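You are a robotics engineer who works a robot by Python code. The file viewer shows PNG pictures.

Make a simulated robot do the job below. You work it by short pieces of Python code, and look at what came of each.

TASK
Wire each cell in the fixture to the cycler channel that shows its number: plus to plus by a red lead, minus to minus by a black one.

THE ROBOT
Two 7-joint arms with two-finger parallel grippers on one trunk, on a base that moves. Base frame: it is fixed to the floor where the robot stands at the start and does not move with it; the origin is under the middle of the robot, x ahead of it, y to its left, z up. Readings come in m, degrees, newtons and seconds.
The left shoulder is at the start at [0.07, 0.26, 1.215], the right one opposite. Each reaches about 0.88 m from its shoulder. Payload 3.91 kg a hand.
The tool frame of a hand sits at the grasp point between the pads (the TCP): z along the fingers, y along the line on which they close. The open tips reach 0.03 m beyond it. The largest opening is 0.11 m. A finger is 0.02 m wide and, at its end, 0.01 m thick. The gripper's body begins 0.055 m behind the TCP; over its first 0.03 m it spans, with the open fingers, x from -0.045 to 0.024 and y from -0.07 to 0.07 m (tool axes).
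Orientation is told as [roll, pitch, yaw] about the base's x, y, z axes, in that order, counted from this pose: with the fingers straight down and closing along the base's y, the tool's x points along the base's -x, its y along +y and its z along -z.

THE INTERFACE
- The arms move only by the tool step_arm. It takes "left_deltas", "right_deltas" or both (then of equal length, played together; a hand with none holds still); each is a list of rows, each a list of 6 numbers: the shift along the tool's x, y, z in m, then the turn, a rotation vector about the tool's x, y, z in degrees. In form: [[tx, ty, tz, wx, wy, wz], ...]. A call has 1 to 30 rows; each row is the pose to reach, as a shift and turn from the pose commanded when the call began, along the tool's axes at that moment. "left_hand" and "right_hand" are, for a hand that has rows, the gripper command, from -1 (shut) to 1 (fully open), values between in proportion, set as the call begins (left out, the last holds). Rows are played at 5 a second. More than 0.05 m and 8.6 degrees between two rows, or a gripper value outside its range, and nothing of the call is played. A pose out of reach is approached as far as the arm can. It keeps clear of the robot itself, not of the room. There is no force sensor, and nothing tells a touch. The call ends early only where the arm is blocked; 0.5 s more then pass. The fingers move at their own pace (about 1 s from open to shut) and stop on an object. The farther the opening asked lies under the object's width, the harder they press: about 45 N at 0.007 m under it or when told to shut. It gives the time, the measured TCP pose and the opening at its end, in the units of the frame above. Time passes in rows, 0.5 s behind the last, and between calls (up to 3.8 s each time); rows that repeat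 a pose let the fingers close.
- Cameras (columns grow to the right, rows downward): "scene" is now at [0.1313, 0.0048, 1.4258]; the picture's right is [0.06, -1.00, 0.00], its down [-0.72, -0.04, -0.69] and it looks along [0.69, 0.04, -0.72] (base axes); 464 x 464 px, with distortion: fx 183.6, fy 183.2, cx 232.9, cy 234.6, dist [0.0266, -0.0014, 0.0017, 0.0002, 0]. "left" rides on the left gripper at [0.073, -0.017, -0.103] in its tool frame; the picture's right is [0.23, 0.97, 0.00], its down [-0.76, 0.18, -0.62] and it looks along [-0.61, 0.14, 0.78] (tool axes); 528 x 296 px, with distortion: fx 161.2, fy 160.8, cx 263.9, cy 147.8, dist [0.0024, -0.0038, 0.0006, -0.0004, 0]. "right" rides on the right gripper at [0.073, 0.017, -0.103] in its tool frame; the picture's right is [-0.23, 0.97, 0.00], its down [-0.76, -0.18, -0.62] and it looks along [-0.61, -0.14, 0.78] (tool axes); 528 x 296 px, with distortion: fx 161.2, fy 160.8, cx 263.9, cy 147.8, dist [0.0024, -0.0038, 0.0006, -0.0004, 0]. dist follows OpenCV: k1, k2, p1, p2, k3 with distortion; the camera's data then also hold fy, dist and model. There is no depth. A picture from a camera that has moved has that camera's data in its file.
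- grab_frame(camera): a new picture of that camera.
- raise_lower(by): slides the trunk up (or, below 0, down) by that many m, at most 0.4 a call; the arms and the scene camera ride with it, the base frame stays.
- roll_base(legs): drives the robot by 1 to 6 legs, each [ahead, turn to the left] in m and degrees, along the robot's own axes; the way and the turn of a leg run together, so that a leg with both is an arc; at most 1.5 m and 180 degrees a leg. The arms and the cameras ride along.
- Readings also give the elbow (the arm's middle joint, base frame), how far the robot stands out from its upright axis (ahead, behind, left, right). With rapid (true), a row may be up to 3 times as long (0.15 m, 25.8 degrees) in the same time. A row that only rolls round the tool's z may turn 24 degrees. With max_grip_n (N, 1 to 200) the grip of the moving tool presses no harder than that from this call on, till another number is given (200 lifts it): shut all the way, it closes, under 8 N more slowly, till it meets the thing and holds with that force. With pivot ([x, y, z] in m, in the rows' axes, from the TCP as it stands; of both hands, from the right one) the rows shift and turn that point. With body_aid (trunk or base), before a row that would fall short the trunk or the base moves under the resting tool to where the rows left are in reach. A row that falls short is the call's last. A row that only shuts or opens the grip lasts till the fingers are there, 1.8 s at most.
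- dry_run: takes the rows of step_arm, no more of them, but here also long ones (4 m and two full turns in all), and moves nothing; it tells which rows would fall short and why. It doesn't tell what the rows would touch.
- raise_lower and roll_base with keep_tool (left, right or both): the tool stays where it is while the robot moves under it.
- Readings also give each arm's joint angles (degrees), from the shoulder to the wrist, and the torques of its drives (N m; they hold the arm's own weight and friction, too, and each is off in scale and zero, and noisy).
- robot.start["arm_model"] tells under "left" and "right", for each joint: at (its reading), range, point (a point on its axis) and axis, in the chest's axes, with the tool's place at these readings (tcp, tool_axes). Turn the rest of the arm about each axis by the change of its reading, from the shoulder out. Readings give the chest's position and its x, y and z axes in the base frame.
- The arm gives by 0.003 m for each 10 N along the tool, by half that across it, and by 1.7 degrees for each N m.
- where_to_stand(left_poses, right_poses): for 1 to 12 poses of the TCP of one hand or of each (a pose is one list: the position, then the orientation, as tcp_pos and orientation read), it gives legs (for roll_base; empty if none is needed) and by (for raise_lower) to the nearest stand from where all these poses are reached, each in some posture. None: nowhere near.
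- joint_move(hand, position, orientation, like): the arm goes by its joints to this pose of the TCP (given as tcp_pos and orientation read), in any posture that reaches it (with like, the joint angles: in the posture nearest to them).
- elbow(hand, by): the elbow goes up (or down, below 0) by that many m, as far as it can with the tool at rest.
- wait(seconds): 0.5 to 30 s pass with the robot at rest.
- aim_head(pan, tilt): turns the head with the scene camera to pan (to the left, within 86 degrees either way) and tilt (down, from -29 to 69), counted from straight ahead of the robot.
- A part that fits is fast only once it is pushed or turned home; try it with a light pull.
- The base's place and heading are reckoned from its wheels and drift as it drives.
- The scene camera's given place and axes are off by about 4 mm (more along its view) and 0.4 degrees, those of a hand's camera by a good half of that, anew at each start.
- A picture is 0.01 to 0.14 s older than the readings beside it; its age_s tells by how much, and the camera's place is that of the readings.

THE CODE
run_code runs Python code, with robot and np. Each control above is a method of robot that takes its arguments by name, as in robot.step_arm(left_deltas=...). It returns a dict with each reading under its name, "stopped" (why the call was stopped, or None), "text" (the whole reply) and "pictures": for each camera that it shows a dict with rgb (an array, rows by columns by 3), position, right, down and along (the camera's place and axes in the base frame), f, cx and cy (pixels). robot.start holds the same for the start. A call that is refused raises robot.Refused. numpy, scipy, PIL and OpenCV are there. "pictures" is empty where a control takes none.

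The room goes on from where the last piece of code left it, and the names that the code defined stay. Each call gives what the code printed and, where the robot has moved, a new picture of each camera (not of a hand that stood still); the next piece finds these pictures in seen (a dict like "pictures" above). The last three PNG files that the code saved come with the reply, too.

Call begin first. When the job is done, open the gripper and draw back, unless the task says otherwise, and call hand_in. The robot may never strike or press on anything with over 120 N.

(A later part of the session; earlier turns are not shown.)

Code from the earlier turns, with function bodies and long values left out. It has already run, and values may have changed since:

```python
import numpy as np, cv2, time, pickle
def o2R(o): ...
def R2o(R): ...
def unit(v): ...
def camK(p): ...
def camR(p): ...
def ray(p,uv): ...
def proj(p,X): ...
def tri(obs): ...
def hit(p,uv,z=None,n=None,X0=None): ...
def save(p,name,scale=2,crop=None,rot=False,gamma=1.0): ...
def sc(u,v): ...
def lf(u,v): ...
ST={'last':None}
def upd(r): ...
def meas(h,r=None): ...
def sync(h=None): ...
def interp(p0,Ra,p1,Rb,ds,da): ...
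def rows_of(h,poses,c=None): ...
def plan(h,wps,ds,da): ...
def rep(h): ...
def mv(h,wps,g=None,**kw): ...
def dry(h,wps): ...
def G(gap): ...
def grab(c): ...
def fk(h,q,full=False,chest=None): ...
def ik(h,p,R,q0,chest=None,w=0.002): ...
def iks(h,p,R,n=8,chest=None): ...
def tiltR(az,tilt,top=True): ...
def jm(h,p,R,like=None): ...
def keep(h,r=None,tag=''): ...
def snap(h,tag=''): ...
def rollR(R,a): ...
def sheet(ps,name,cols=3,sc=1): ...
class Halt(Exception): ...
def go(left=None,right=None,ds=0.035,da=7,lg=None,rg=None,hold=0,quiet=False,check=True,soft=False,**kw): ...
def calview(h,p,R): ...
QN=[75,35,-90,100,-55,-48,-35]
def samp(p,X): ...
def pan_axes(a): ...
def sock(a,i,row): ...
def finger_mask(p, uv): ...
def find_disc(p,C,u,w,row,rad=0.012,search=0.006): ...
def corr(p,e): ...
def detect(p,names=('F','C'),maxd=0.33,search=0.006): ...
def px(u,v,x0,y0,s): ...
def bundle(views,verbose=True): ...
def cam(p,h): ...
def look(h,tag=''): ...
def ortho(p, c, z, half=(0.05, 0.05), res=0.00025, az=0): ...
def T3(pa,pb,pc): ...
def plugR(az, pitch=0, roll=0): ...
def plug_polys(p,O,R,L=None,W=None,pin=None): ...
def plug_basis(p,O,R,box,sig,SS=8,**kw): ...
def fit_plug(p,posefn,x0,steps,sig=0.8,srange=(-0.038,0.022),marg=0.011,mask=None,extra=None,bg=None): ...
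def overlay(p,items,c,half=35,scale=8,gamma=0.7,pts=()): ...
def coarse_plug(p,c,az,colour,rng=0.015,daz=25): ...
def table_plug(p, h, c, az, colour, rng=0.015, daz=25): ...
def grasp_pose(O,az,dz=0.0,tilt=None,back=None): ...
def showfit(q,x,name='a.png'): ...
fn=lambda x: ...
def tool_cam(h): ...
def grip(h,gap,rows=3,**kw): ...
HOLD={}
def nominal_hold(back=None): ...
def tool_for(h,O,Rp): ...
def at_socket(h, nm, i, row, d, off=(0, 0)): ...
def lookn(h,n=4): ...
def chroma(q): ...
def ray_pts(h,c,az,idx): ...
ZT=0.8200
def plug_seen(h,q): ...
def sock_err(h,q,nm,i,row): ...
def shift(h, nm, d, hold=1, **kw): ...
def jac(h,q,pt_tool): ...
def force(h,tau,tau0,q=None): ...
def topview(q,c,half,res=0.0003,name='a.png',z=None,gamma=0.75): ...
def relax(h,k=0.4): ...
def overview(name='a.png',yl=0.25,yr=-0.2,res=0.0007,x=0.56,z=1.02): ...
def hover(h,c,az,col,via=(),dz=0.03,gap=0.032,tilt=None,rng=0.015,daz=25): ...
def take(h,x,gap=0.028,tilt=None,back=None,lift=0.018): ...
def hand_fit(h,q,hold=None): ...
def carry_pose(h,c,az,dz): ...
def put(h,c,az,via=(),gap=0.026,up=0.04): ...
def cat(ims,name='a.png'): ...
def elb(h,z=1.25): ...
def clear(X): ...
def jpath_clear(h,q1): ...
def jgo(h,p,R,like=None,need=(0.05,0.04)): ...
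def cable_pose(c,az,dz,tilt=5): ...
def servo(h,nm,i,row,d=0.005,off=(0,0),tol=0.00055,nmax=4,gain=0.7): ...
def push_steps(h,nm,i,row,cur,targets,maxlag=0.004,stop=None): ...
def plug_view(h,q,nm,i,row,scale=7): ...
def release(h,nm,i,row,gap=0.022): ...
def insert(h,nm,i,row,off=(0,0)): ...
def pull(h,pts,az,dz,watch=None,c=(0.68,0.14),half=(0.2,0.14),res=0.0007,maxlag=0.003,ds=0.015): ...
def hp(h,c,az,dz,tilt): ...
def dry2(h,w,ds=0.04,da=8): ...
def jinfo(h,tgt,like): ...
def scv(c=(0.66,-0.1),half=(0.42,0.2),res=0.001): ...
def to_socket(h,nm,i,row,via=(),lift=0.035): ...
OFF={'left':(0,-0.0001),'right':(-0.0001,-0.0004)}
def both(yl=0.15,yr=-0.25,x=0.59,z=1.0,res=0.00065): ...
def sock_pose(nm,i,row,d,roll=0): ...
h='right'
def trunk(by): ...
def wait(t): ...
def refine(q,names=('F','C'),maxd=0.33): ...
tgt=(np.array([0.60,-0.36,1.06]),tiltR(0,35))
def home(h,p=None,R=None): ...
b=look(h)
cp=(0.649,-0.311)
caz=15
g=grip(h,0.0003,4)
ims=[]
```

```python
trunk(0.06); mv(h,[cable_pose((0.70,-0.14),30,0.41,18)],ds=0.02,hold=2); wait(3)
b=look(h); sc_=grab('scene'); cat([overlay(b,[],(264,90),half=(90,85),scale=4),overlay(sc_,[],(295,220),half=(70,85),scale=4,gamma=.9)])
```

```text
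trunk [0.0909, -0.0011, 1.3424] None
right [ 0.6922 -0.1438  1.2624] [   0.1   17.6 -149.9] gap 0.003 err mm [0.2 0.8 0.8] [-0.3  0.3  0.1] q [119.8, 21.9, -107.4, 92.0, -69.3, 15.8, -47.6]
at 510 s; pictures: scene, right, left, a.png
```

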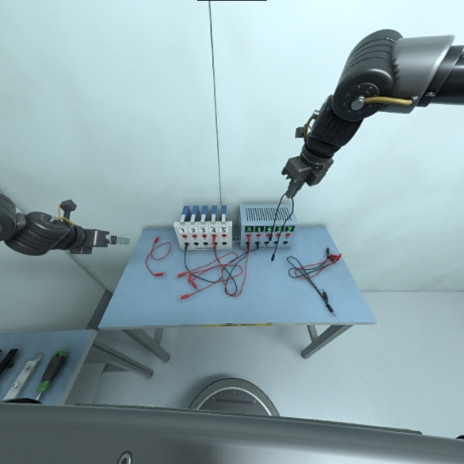

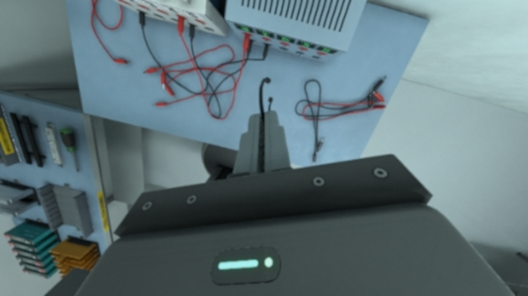

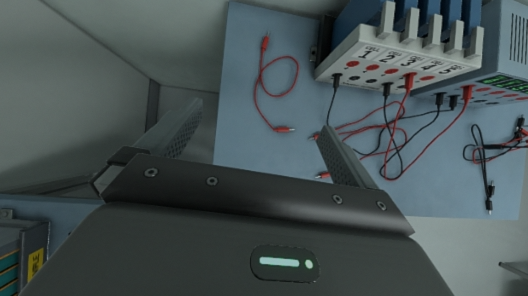

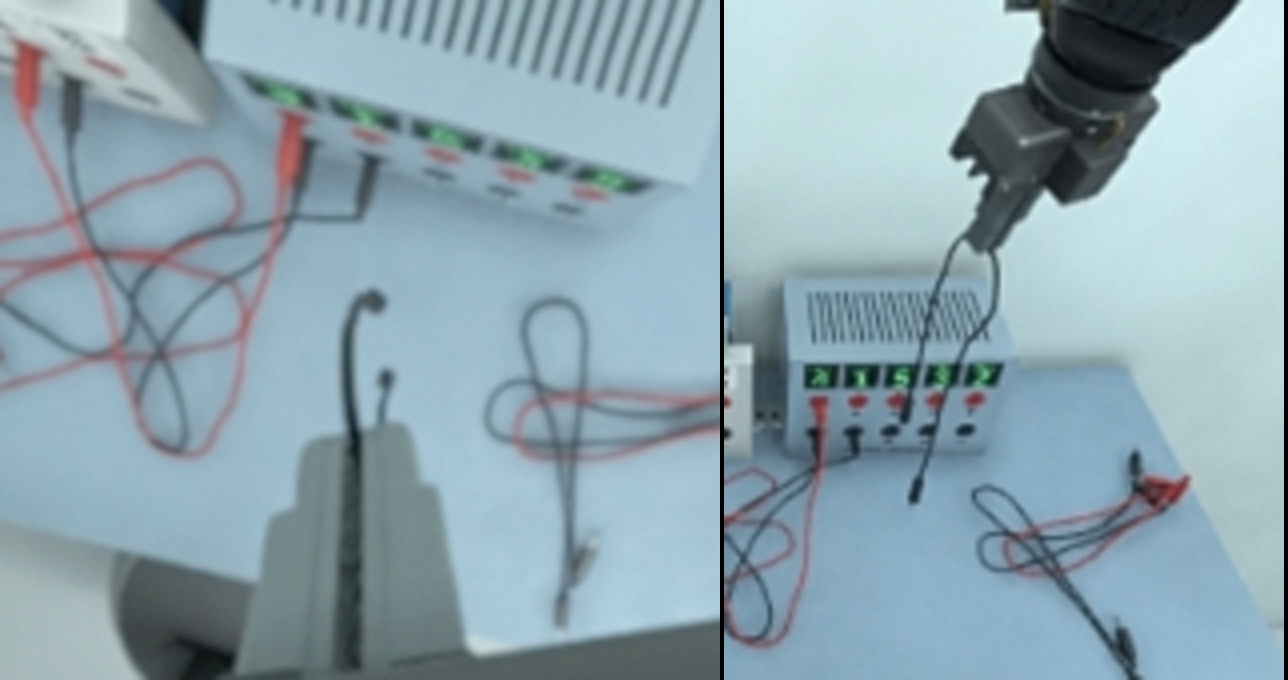

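```python
print(tri([(b,(270.5,98.5)),(sc_,(272.3,259.5))]))
mv(h,[cable_pose((0.745,-0.115),-40,0.39,12)],ds=0.02,da=5,hold=2); wait(3)
trunk(-0.06)
mv(h,[cable_pose((0.72,-0.125),-45,0.30,10),cable_pose((0.655,-0.165),-50,0.22,8)],ds=0.012,hold=1); i1=overlay(grab('scene'),[],(290,255),half=(75,65),scale=4,gamma=.9)
mv(h,[cable_pose((0.59,-0.21),-55,0.12,5),cable_pose((0.545,-0.245),-55,0.03,5)],ds=0.012,hold=1); i2=overlay(grab('scene'),[],(290,255),half=(75,65),scale=4,gamma=.9)
cat([i1,i2])
```

```text
(array([ 0.6972, -0.1384,  0.9169]), [0.33, 0.23])
right [ 0.74   -0.1107  1.2405] [  0.2  12.2 140. ] gap 0.003 err mm [-0.2  0.3 -0.9] [-0.3 -0.  -0. ] q [119.9, -3.1, -126.6, 61.8, -73.9, 32.0, 10.6]
trunk [0.0892, -0.0, 1.285] None
right [ 0.6521 -0.1624  1.0709] [  0.3   7.9 130.1] gap 0.003 err mm [-0.2 -0.6 -0.2] [-0.1  0.3  0.1] q [111.7, 14.1, -117.8, 94.2, -71.6, 13.3, 37.3]
right [ 0.5435 -0.2449  0.8792] [  0.2   5.  125.1] gap 0.003 err mm [-0.  -2.  -1.6] [-0.1  0.2  0.1] q [91.5, 28.0, -126.0, 111.0, -59.9, -14.1, 45.0]
at 527 s; pictures: scene, right, left, a.png
```

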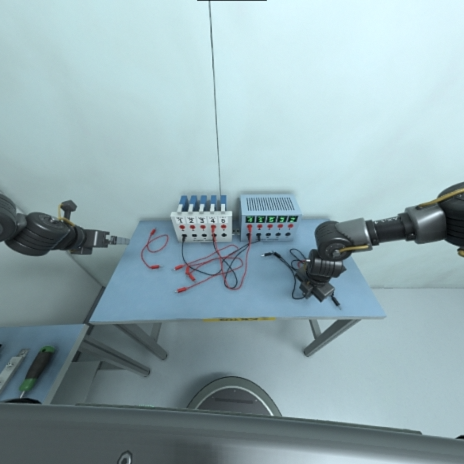

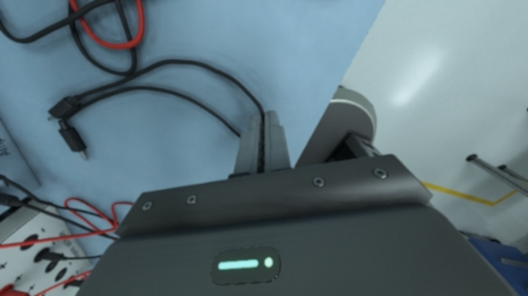

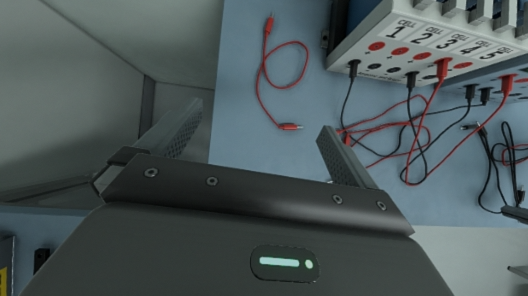

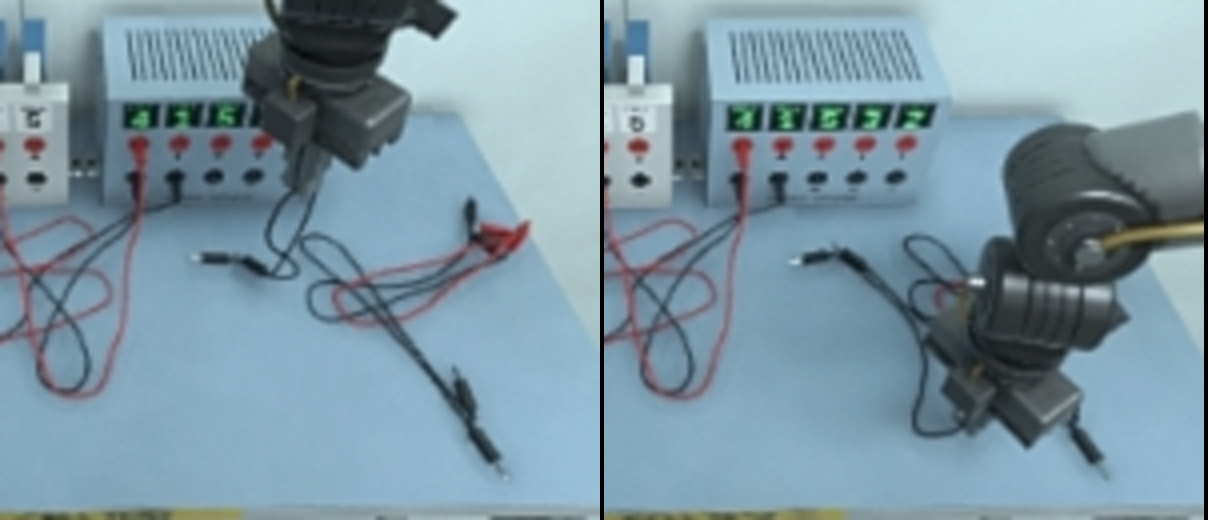

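```python
mv(h,[cable_pose((0.54,-0.225),-55,0.006,5)],ds=0.01,hold=1,quiet=True); grip(h,0.014,3)
mv(h,[cable_pose((0.54,-0.225),-55,0.06,5),([0.60,-0.22,0.97],tiltR(-20,25)),([0.63,-0.25,1.0],tiltR(0,33))],quiet=True); grip(h,0.11,3); relax(h)
b=lookn('right',2); topview(b,(0.68,-0.26),(0.26,0.19),0.0004,'a.png');
```

```text
at 534 s; pictures: scene, right, a.png
```

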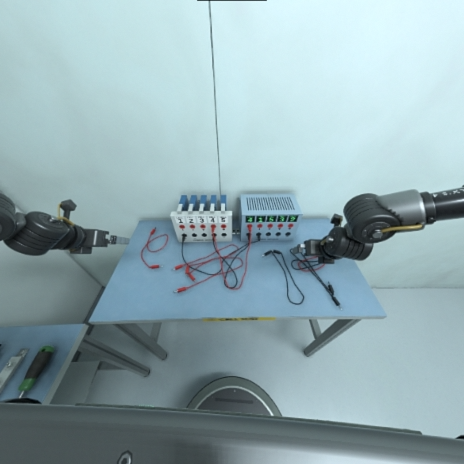

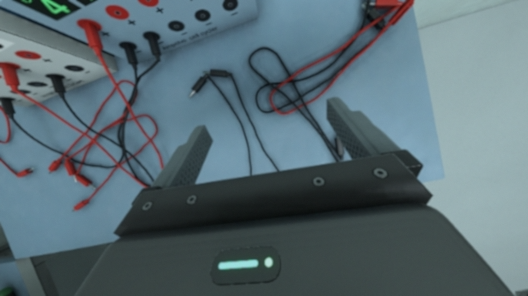

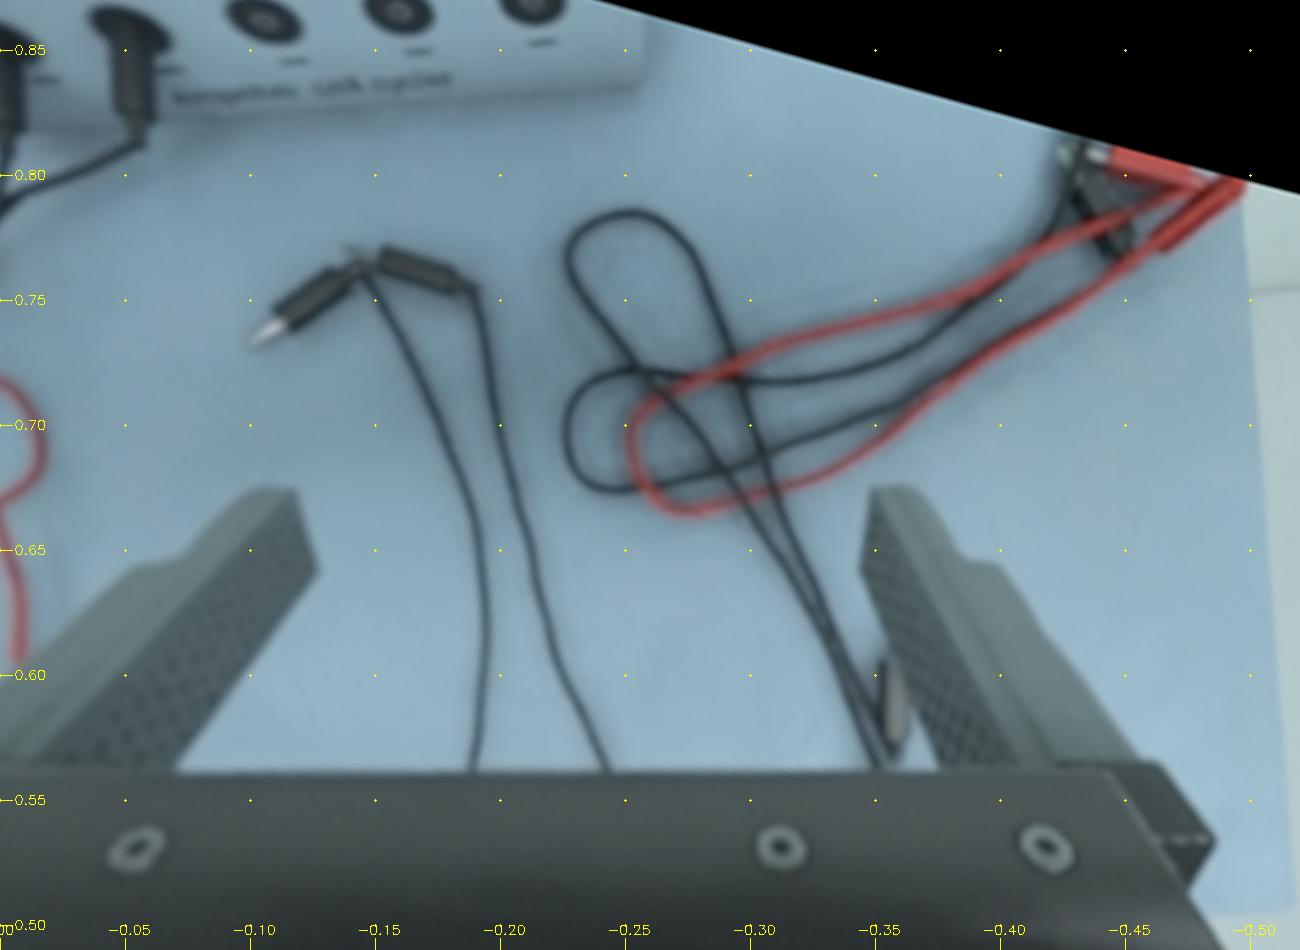

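```python
def hand_clear(h,pose):
    p,R=pose; X=p+np.array([[x,y,z] for x,z in ((-0.045,-0.055),(0.024,-0.055),(-0.045,-0.11),(0.03,-0.11)) for y in (-0.075,0.075)]+[[0.098,y,z] for y in (-0.042,0.042) for z in (-0.085,-0.13)])@R.T
    return clear(X)
print(hand_clear(h,grasp_pose((0.767,-0.152),75)))
x,m,im=hover(h,(0.767,-0.152),75,'k',via=[([0.68,-0.22,0.97],tiltR(50,42))],gap=0.028,rng=0.008,daz=12); rep(h); cat([im])
```

```text
(0.03535533905932742, 0.011299528404673045)
plug at [ 0.7671 -0.1551 83.2179] res 11.1 match 0.58
right [ 0.7592 -0.1845  0.8766] [  -0.1   45.1 -105. ] gap 0.0277 err mm [ 0.5 -0.  -1. ] [0.1 0.  0. ] q [80.7, 27.1, -125.6, 60.3, -7.6, 32.3, -108.5]
at 537 s; pictures: scene, right, a.png
```

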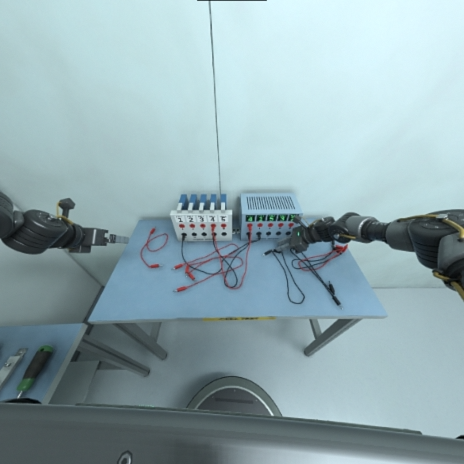

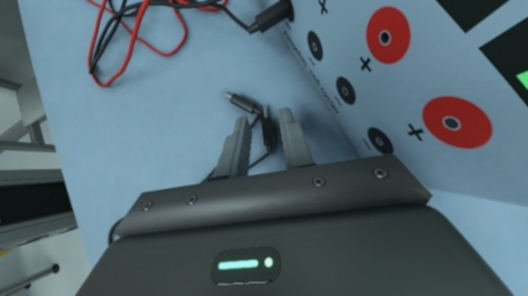

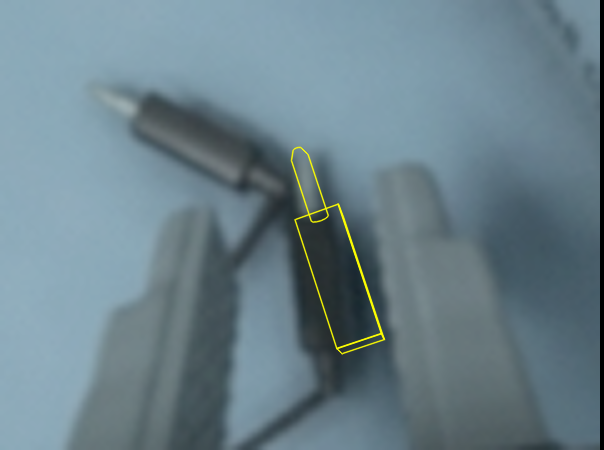

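```python
import time, inspect
h='right'
q=look(h)
print(q.keys())
im1=topview(q,(0.76,-0.15),(0.07,0.06),0.0002,'a.png')
from PIL import Image
Image.fromarray(q['rgb']).resize((1056,592),Image.LANCZOS).save('b.png')
print(type(im1))
rep(h)
```

```text
dict_keys(['position', 'right', 'down', 'along', 'f', 'cx', 'cy', 'fy', 'dist', 'model', 'age_s', 'rgb', 'tcp', 'R', 'cmd', 'q', 'tag', 'gap'])
<class 'numpy.ndarray'>
right [ 0.7592 -0.1845  0.8766] [  -0.1   45.1 -105. ] gap 0.0277 err mm [ 0.5 -0.  -1. ] [0.1 0.  0. ] q [80.7, 27.1, -125.6, 60.3, -7.6, 32.3, -108.5]
at 537 s; pictures: a.png, b.png
```

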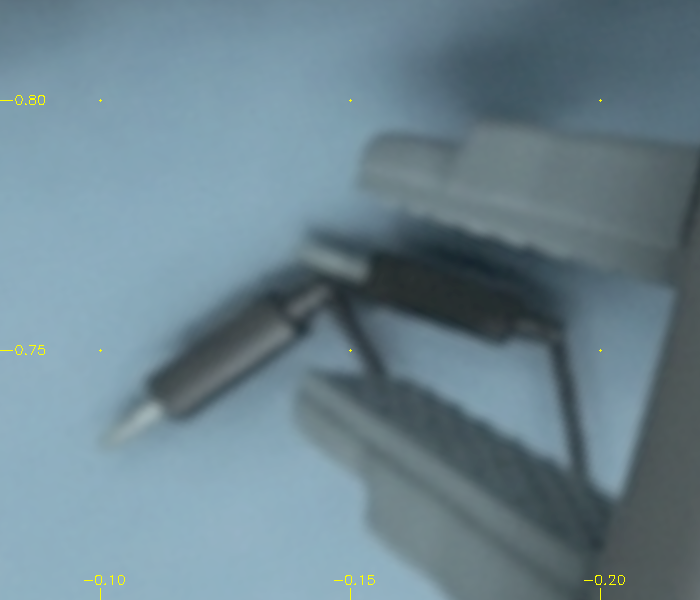

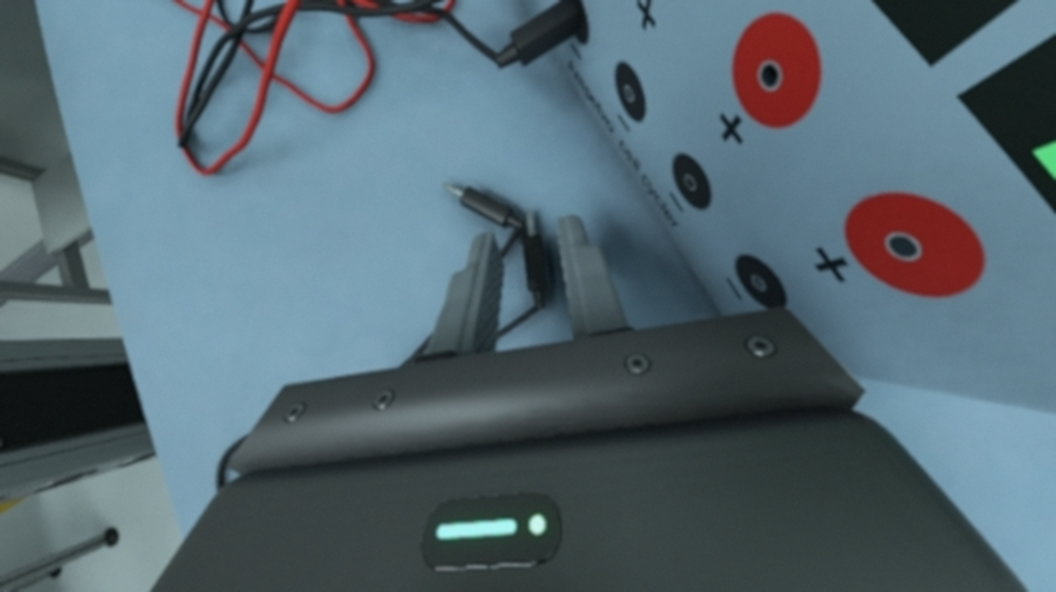

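```python
x=np.array([0.7664,-0.1536,73.0])
im,q=take(h,x,gap=0.024)
save(im) if False else None
Image.fromarray(np.asarray(im)).save('a.png')
rep(h)
```

```text
gap 0.0111 0.0111 touch mm 2.1 2.1 in hand (along, left) mm [ 0.9 -0.1] res 10.9
right [ 0.7559 -0.1862  0.8644] [   0.    45.1 -106.9] gap 0.0111 err mm [-1.1 -0.3 -1.9] [ 0.1 -0.   0.1] q [79.2, 27.4, -124.8, 60.5, -7.2, 30.1, -108.0]
at 541 s; pictures: scene, right, a.png
```

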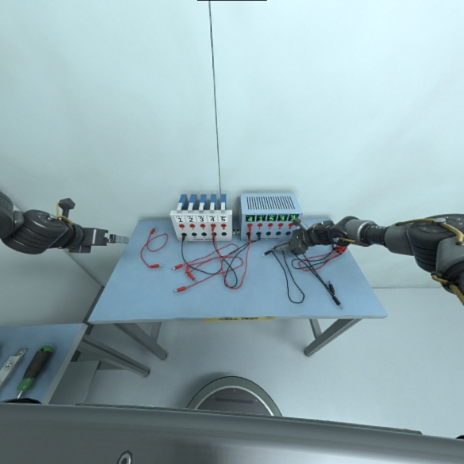

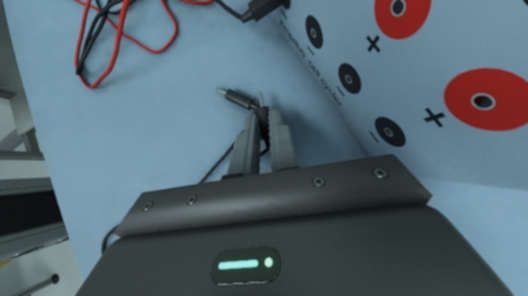

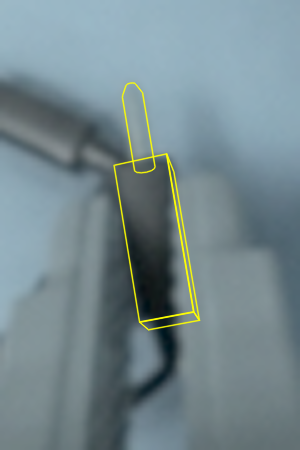

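```python
w=[hp(h,(0.74,-0.155),73,0.06,45),hp(h,(0.66,-0.16),65,0.18,50),hp(h,(0.58,-0.15),60,0.32,62),hp(h,(0.55,-0.14),60,0.42,70)]
print(dry(h,w))
mv(h,w,ds=0.03,hold=2)
rep(h)
im=scv((0.66,-0.12),(0.3,0.2),0.0008)
```

```text
every row is in reach
right [ 0.5306 -0.1747  1.25  ] [   0.5   69.8 -119.8] gap 0.0111 err mm [ 0.7  1.2 -1.5] [-0.3 -0.  -0.3] q [122.3, 69.0, -113.1, 142.1, -18.0, -6.2, -74.3]
right [ 0.5306 -0.1747  1.25  ] [   0.5   69.8 -119.8] gap 0.0111 err mm [ 0.7  1.2 -1.5] [-0.3 -0.  -0.3] q [122.3, 69.0, -113.1, 142.1, -18.0, -6.2, -74.3]
at 546 s; pictures: scene, right
```

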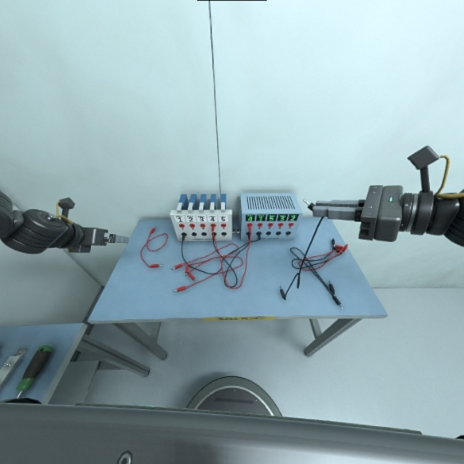

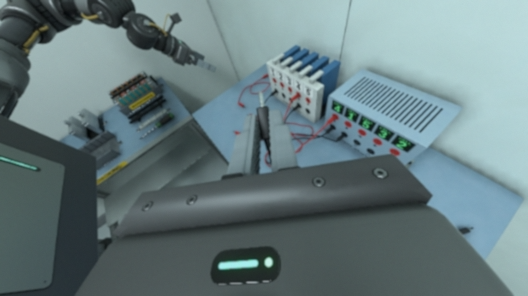

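```python
im=scv((0.64,-0.14),(0.3,0.2),0.0007)
Image.fromarray(np.asarray(im)).save('a.png')
s=grab('scene')
Image.fromarray(s['rgb'][170:340,230:400]).resize((850,850),Image.LANCZOS).save('b.png')
```

```text
at 546 s; pictures: a.png, b.png
```

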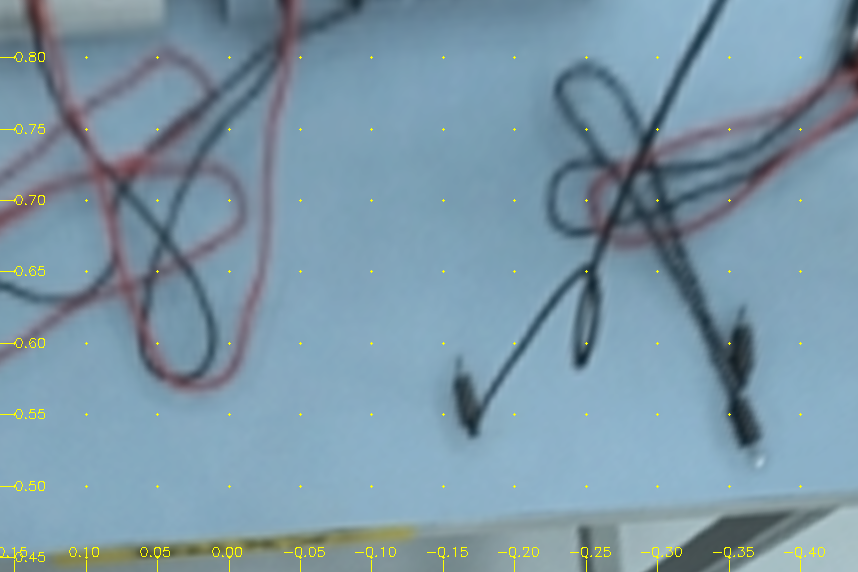

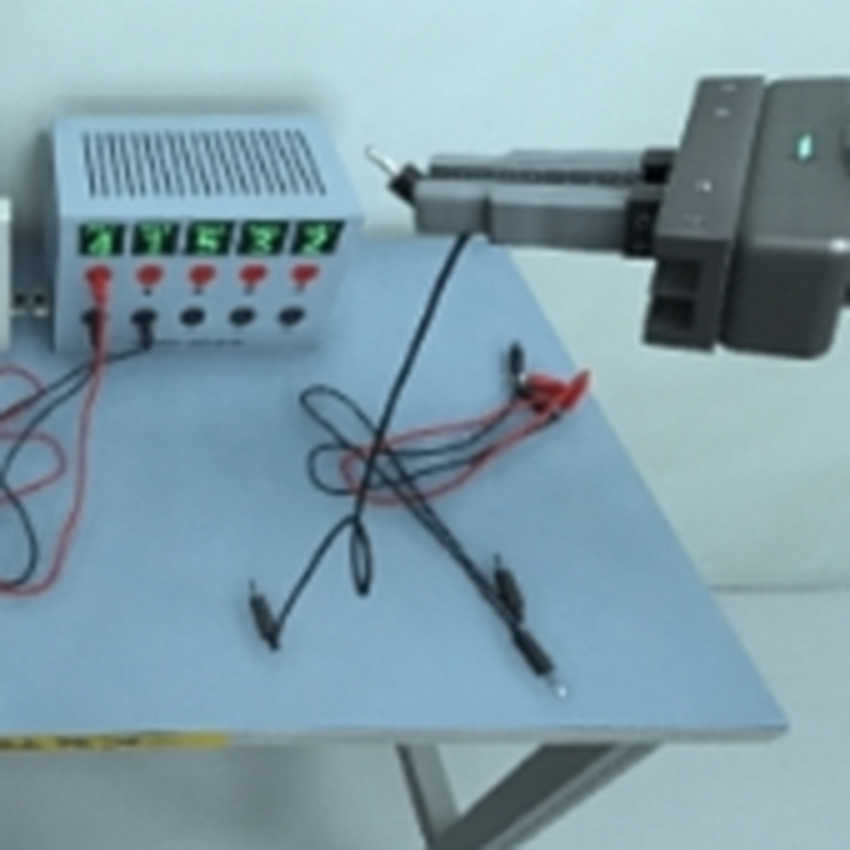

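```python
w=[hp(h,(0.58,-0.12),55,0.32,62),hp(h,(0.66,-0.10),40,0.18,50),hp(h,(0.72,-0.09),25,0.05,45)]
print(dry(h,w))
mv(h,w,ds=0.03,hold=1)
rep(h)
im=scv((0.64,-0.14),(0.3,0.2),0.0007)
Image.fromarray(np.asarray(im)).save('a.png')
print(carry_pose(h,(0.72,-0.09),25,0.0)[0], grasp_pose(np.array([0.72,-0.09,ZT+0.005]),25)[0], hp(h,(0.72,-0.09),25,0.0,45)[0])
```

```text
every row is in reach
right [ 0.6887 -0.1062  0.9005] [  -0.2   45.  -155.2] gap 0.0111 err mm [-0.2 -1.1  2.2] [ 0.1  0.1 -0.1] q [83.2, 25.2, -122.1, 101.0, -17.5, -42.0, -60.1]
right [ 0.6887 -0.1062  0.9005] [  -0.2   45.  -155.2] gap 0.0111 err mm [-0.2 -1.1  2.2] [ 0.1  0.1 -0.1] q [83.2, 25.2, -122.1, 101.0, -17.5, -42.0, -60.1]
[ 0.6889 -0.1051  0.8483] [ 0.6895 -0.1042  0.8483] [ 0.6889 -0.1051  0.8483]
at 550 s; pictures: scene, right, a.png
```

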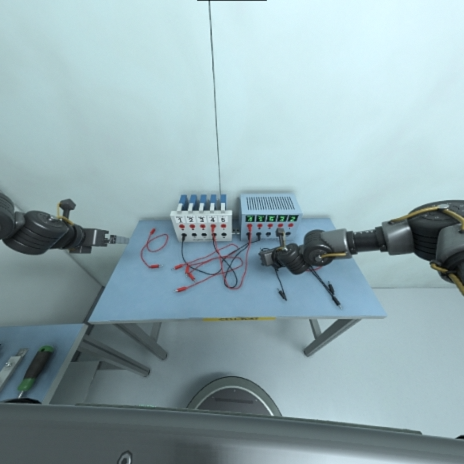

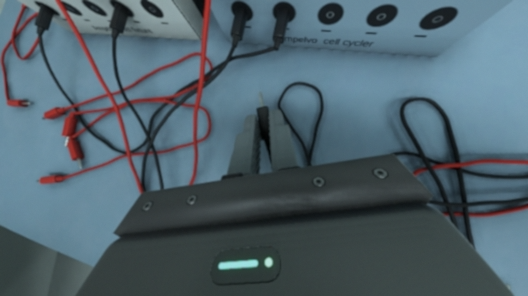

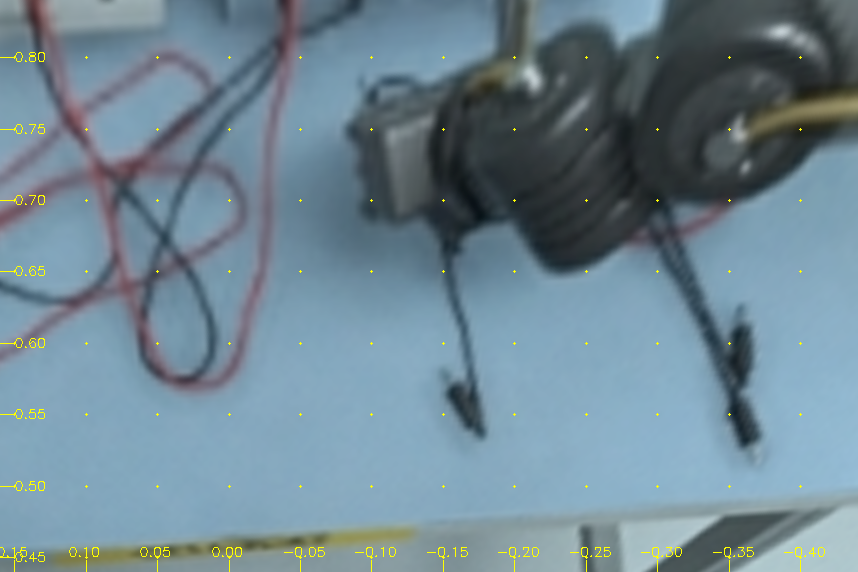

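```python
def regrasp(h,c,az,open_to=0.0140):
    mv(h,[hp(h,c,az,0.02,45),hp(h,c,az,0.004,45)],ds=0.012,hold=1,quiet=True)
    mv(h,[hp(h,c,az,-0.0015,45)],ds=0.004,hold=1,quiet=True)
    r=ST['last']
    rep(h)
    grip(h,open_to,4)
    rep(h)
    q0=look(h)
    grip(h,0.0,5)
    rep(h)
    q1=look(h)
    return q0,q1
mv(h,[hp(h,(0.715,-0.075),22,0.03,45)],hold=1)
q=look(h)
Image.fromarray(q['rgb']).resize((1056,592),Image.LANCZOS).save('b.png')
import dis
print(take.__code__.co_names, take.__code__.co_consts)
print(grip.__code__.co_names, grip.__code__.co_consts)
```

```text
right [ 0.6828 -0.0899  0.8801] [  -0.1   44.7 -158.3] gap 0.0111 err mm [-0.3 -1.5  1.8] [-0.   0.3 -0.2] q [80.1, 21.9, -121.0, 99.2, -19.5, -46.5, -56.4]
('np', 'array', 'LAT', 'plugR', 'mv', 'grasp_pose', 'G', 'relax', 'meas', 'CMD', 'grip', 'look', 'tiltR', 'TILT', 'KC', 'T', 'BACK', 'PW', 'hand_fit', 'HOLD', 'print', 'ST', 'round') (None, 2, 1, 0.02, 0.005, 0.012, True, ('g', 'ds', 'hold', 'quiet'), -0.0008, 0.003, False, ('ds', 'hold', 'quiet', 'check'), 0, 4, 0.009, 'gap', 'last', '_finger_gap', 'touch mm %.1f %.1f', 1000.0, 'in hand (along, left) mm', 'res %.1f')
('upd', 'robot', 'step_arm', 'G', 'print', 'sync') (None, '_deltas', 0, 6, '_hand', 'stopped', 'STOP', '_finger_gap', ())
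at 551 s; pictures: scene, right, b.png
```

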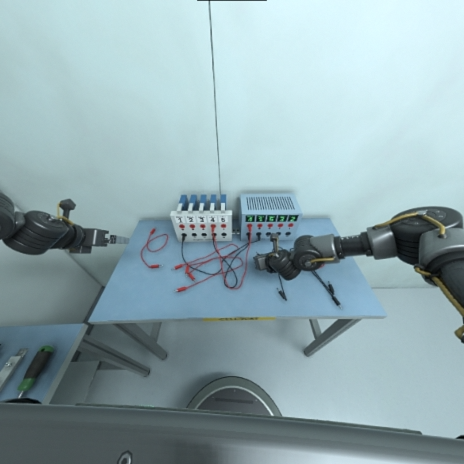

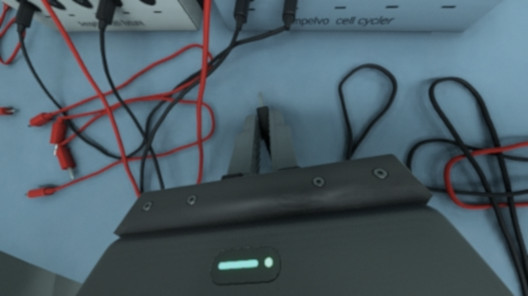

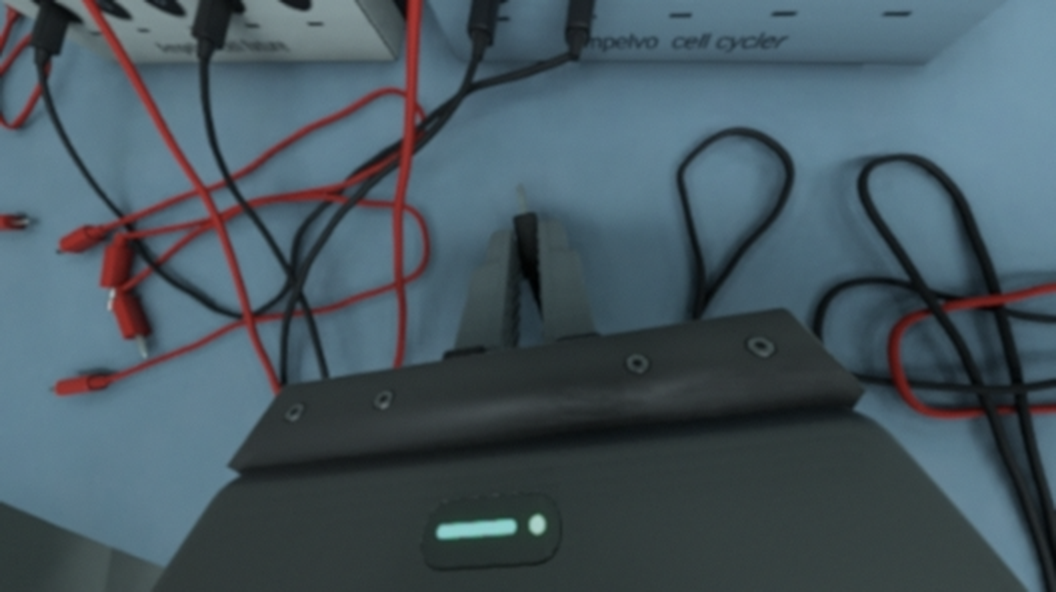

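```python
def regrasp(h,c,az,open_to=0.0145):
    mv(h,[hp(h,c,az,0.005,45)],ds=0.012,hold=1,quiet=True)
    mv(h,[hp(h,c,az,-0.0008,45)],ds=0.003,hold=1,quiet=True,check=False)
    rep(h)
    grip(h,open_to,4)
    rep(h)
    grip(h,0.0,4)
    rep(h)
    mv(h,[hp(h,c,az,0.018,45)],ds=0.012,hold=1,quiet=True)
    q=look(h)
    d,e,im=hand_fit(h,q)
    print('in hand',(np.array(d)*1e3).round(1),e)
    return im,q,d
im,q,d=regrasp(h,(0.715,-0.075),22)
Image.fromarray(np.asarray(im)).save('a.png')
print(HOLD[h])
```

```text
right [ 0.6825 -0.0905  0.8501] [  -0.1   44.8 -158.3] gap 0.0111 err mm [-0.6 -2.1  2.6] [-0.   0.2 -0.2] q [77.8, 20.3, -124.1, 95.4, -13.9, -45.7, -59.0]
right [ 0.6827 -0.0902  0.8498] [  -0.1   44.8 -158.3] gap 0.0145 err mm [-0.4 -1.8  2.3] [-0.   0.2 -0.2] q [77.8, 20.3, -124.1, 95.3, -14.0, -45.6, -58.9]
right [ 0.6825 -0.09    0.8497] [  -0.1   44.8 -158.3] gap 0.0121 err mm [-0.6 -1.6  2.2] [-0.   0.2 -0.2] q [77.8, 20.2, -124.0, 95.2, -14.1, -45.6, -58.9]
in hand [ 0.3 -0.2] 4.181733934124378
(array([ 0.008 , -0.0005,  0.0409]), array([[ 0.7071,  0.    ,  0.7071],
       [ 0.    , -1.    ,  0.    ],
       [ 0.7071,  0.    , -0.7071]]))
at 556 s; pictures: scene, right, a.png
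```

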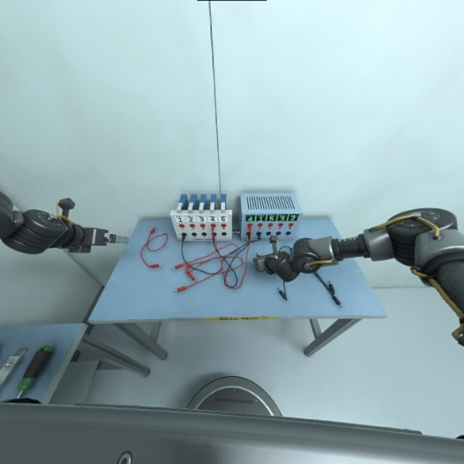

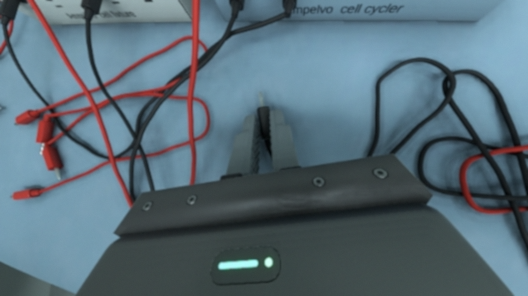

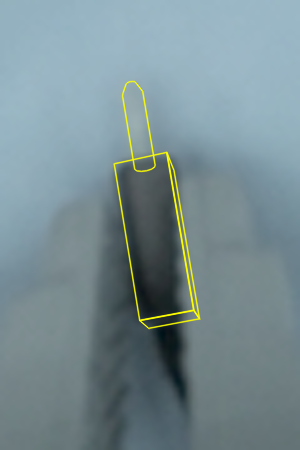

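```python
grip(h,0.0,3); rep(h)
qs=lookn(h,4)
q=qs if isinstance(qs,dict) else qs[-1]
Image.fromarray(np.clip((q['rgb'][70:190,210:330].astype(float)/255)**0.6*255,0,255).astype('uint8')).resize((840,840),Image.BICUBIC).save('a.png')
```

```text
right [ 0.6812 -0.0883  0.865 ] [  -0.1   44.8 -158.3] gap 0.012 err mm [-1.9  0.1 -1.3] [-0.   0.2 -0.2] q [79.5, 21.1, -122.5, 97.7, -17.4, -46.2, -57.1]
at 557 s; pictures: scene, a.png
```

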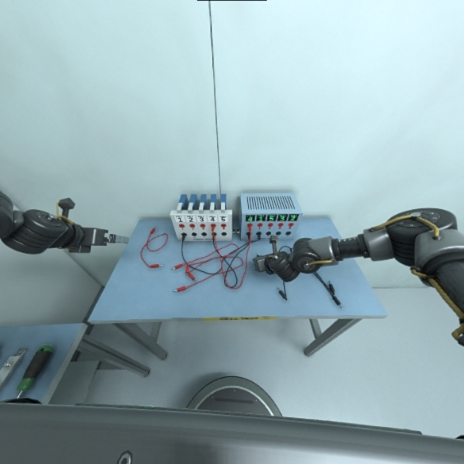

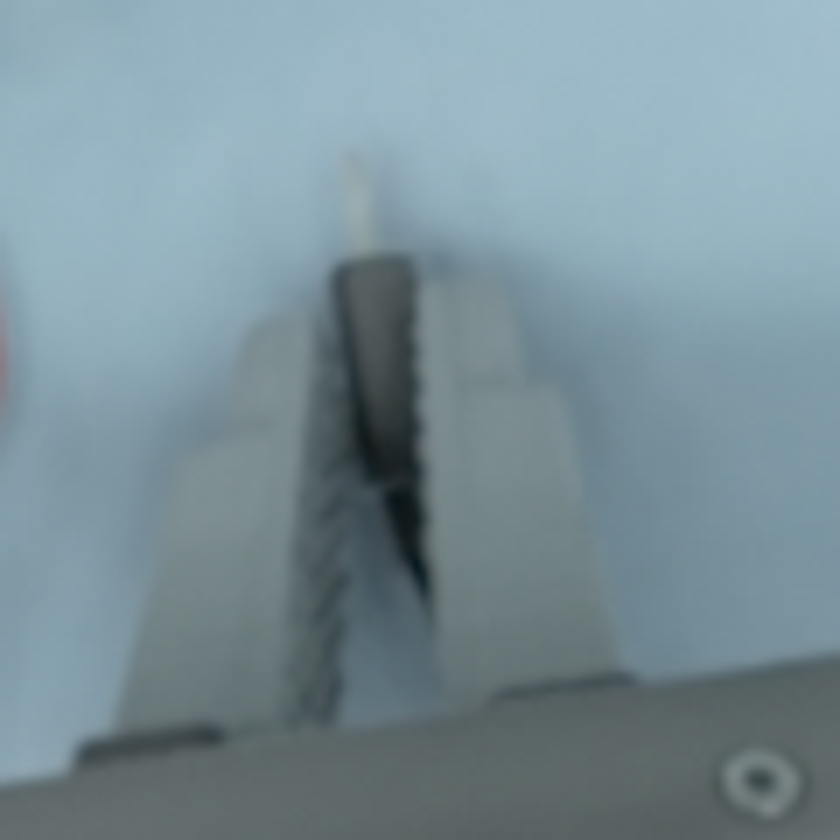

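```python
im,q,d=regrasp(h,(0.715,-0.075),22,open_to=0.016)
Image.fromarray(np.asarray(im)).save('a.png')
rep(h)
```

```text
right [ 0.6826 -0.0888  0.8495] [   0.    44.8 -158.3] gap 0.012 err mm [-0.5 -0.4  2. ] [-0.1  0.2 -0.3] q [77.5, 20.5, -123.6, 95.3, -14.0, -45.7, -59.4]
right [ 0.6825 -0.0888  0.8493] [   0.1   44.8 -158.3] gap 0.0158 err mm [-0.6 -0.4  1.8] [-0.1  0.2 -0.4] q [77.5, 20.4, -123.6, 95.3, -14.1, -45.7, -59.4]
right [ 0.6826 -0.0886  0.8494] [   0.1   44.8 -158.3] gap 0.011 err mm [-0.5 -0.2  1.9] [-0.1  0.2 -0.4] q [77.5, 20.4, -123.6, 95.3, -14.1, -45.7, -59.4]
in hand [-0.1  0.1] 4.013203609750926
right [ 0.6832 -0.0881  0.8661] [   0.1   44.8 -158.3] gap 0.011 err mm [ 0.1  0.3 -0.2] [-0.1  0.2 -0.4] q [79.2, 21.2, -122.0, 97.5, -17.6, -46.1, -57.4]
at 561 s; pictures: scene, a.png
```

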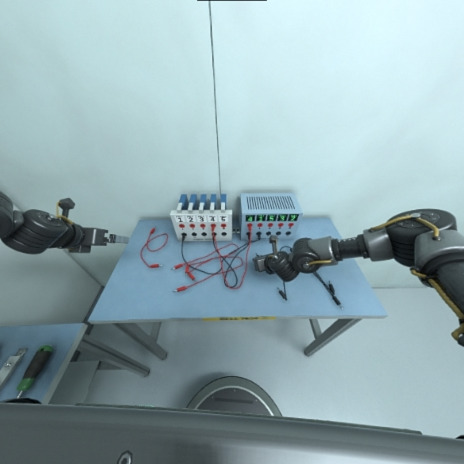

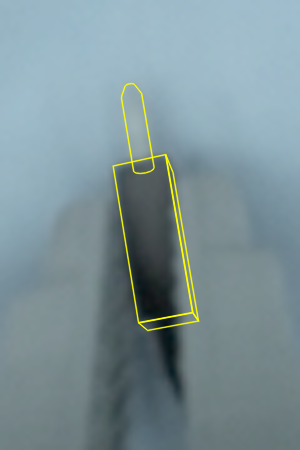

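```python
via=[hp(h,(0.70,-0.075),20,0.10,45),hp(h,(0.71,0.0),12,0.14,45),hp(h,(0.74,0.07),5,0.12,45)]
im=to_socket(h,'F',4,0,via=via,lift=0.035)
Image.fromarray(np.asarray(im)).save('a.png')
rep(h)
```

```text
right [0.7537 0.0734 0.8934] [   0.4   45.  -175.1] gap 0.011 err mm [-0.7 -0.9  1.2] [-0.3 -0.   0.4] q [78.8, -12.8, -115.0, 57.0, -46.0, -38.6, -28.2]
in hand now [ 1.2 -0. ]
right [0.7537 0.0734 0.8934] [   0.4   45.  -175.1] gap 0.011 err mm [-0.4 -0.6  0.7] [-0.2 -0.   0.2] q [78.8, -12.8, -115.0, 57.0, -46.0, -38.6, -28.2]
at 565 s; pictures: scene, right, a.png
```

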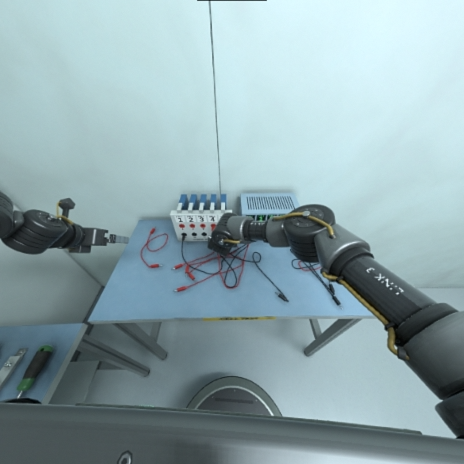

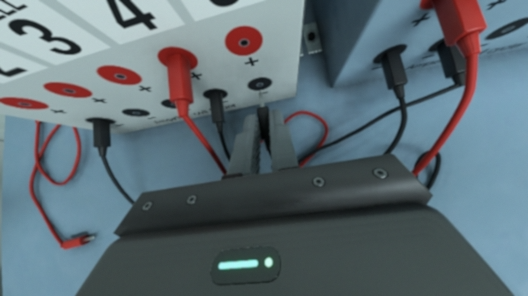

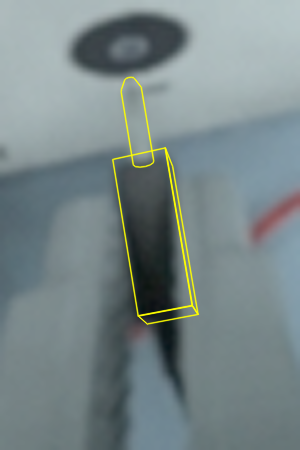

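```python
print(HOLD[h][0])
ok,ims=insert(h,'F',4,0,OFF[h])
print(ok)
Image.fromarray(np.asarray(cat(ims))).save('a.png')
```

```text
[ 0.008  -0.0005  0.0409]
  gap,right,up mm [ 7.89 -0.9   0.17] ang [-0.2 -0.1] discs 7
  gap,right,up mm [ 6.01 -0.07  0.31] ang [-0.2 -0.1] discs 7
  gap,right,up mm [ 4.52 -0.66 -1.47] ang [-0.2 -0.2] discs 8
  gap,right,up mm [ 4.9   0.67 -0.24] ang [-0.2 -0.1] discs 7
  gap,right,up mm [ 4.82  0.66 -0.27] ang [-0.2 -0.1] discs 7
  cmd -2.0 seen [-0.4  0.1  0.3] lag 1.6 [-0.2 -0.2] 7
  cmd -5.0 seen [-3.9 -0.1 -1.2] lag 1.1 [-0.3 -0.1] 7
  cmd -8.0 seen [-5.4 -0.  -1.1] lag 2.6 [ 0.  -0.2] 7
  cmd -14.0 seen [-10.9   0.1  -1. ] lag 3.1 [ 0.1 -0.3] 6
  cmd -19.0 seen [-13.4  -0.   -1.1] lag 5.6 [-0.  -0.6] 6
  cmd -21.5 seen [-17.5   0.   -1.1] lag 4.0 [ 0.1 -0.5] 4
  cmd -23.0 seen [-17.6  -0.1  -1.2] lag 5.4 [-0.  -0.7] 3
  cmd -24.5 seen [-17.7  -0.   -1.2] lag 6.8 [ 0.  -0.7] 4
  cmd -15.5 seen [-17.5   0.1  -0.9] lag -2.0 [0.1 0.1] 4
  cmd -18.0 seen [-17.5  -0.   -1.1] lag 0.4 [ 0.1 -0. ] 6
seated F 4 0
True
Traceback (most recent call last):
  File "code124", line 4, in <module>
    Image.fromarray(np.asarray(cat(ims))).save('a.png')
    ~~~~~~~~~~~~~~~^^^^^^^^^^^^^^^^^^^^^^
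TypeError: Cannot handle this data type: (1, 1), |O
at 577 s; pictures: scene, right, a.png
```

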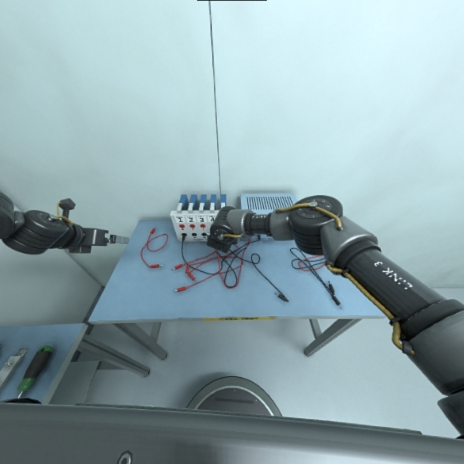

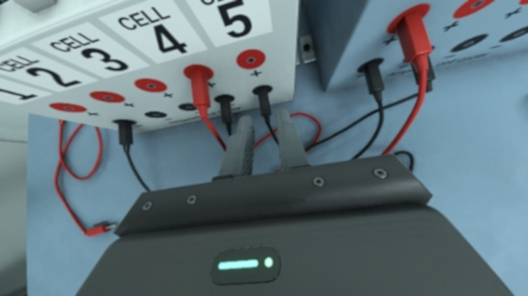

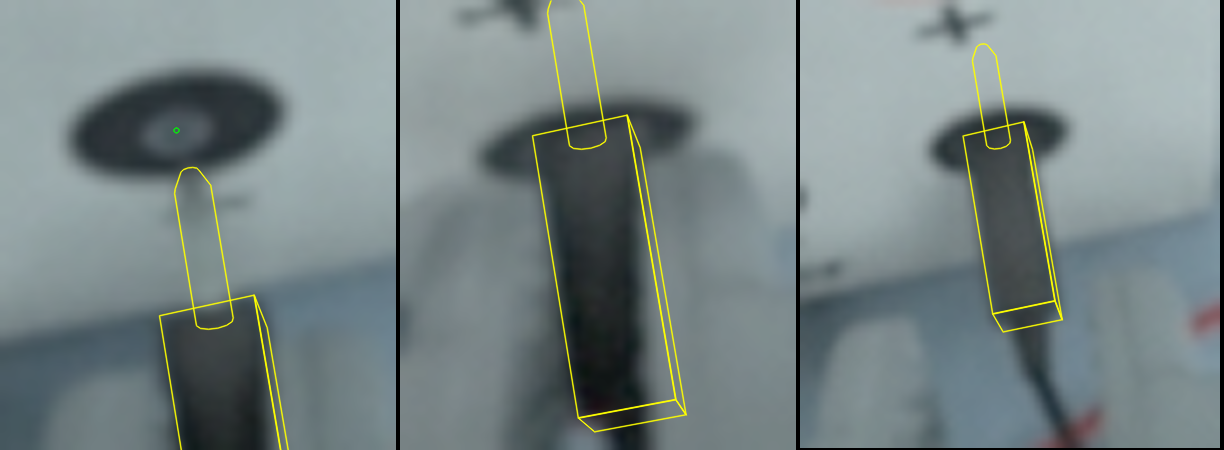

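```python
mv(h,[hp(h,(0.70,0.05),5,0.16,45),hp(h,(0.64,-0.10),20,0.16,45),hp(h,(0.60,-0.14),30,0.10,45)],g=G(0.032),hold=1)
q=look(h)
im=topview(q,(0.64,-0.13),(0.16,0.14),0.0004,'a.png')
```

```text
right [ 0.5702 -0.1578  0.9462] [  -0.1   44.8 -150.3] gap 0.0315 err mm [-0.1 -0.1 -2.1] [-0.   0.2 -0.2] q [78.5, 43.5, -112.7, 128.6, -23.4, -53.9, -69.4]
at 581 s; pictures: scene, right, a.png
```

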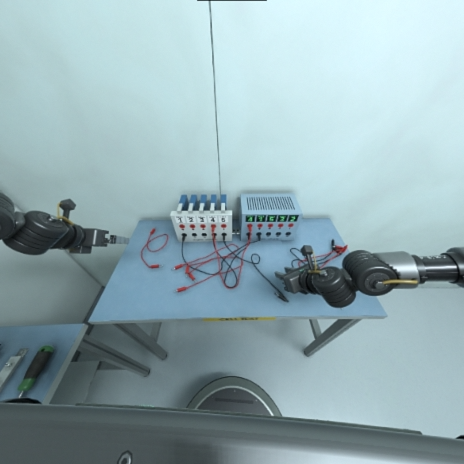

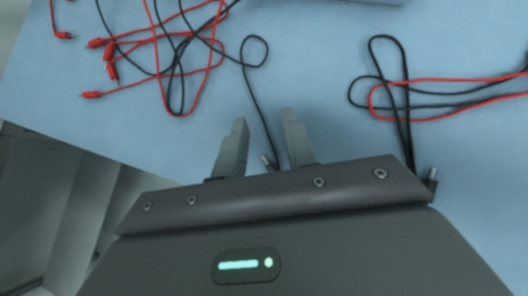

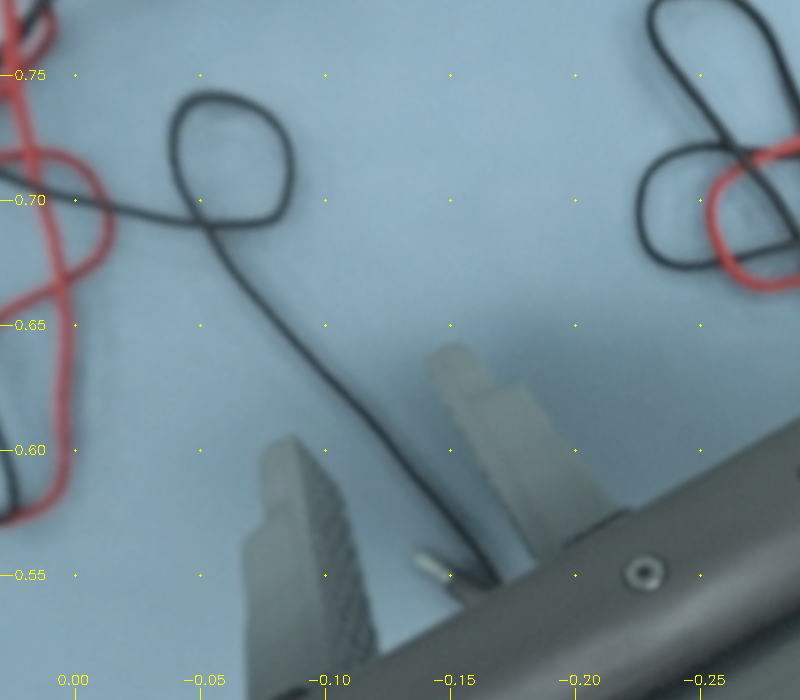

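```python
x,m,im=hover(h,(0.548,-0.149),52,'k',gap=0.036)
print(x,m)
q=look(h)
t=topview(q,(0.54,-0.16),(0.06,0.05),0.0002,'b.png')
Image.fromarray(np.asarray(im)).save('a.png')
```

```text
plug at [ 0.5524 -0.1644 28.6935] res 13.5 match 0.61
[ 0.5524 -0.1644 28.6935] 0.60971564
at 582 s; pictures: scene, right, b.png, a.png
```

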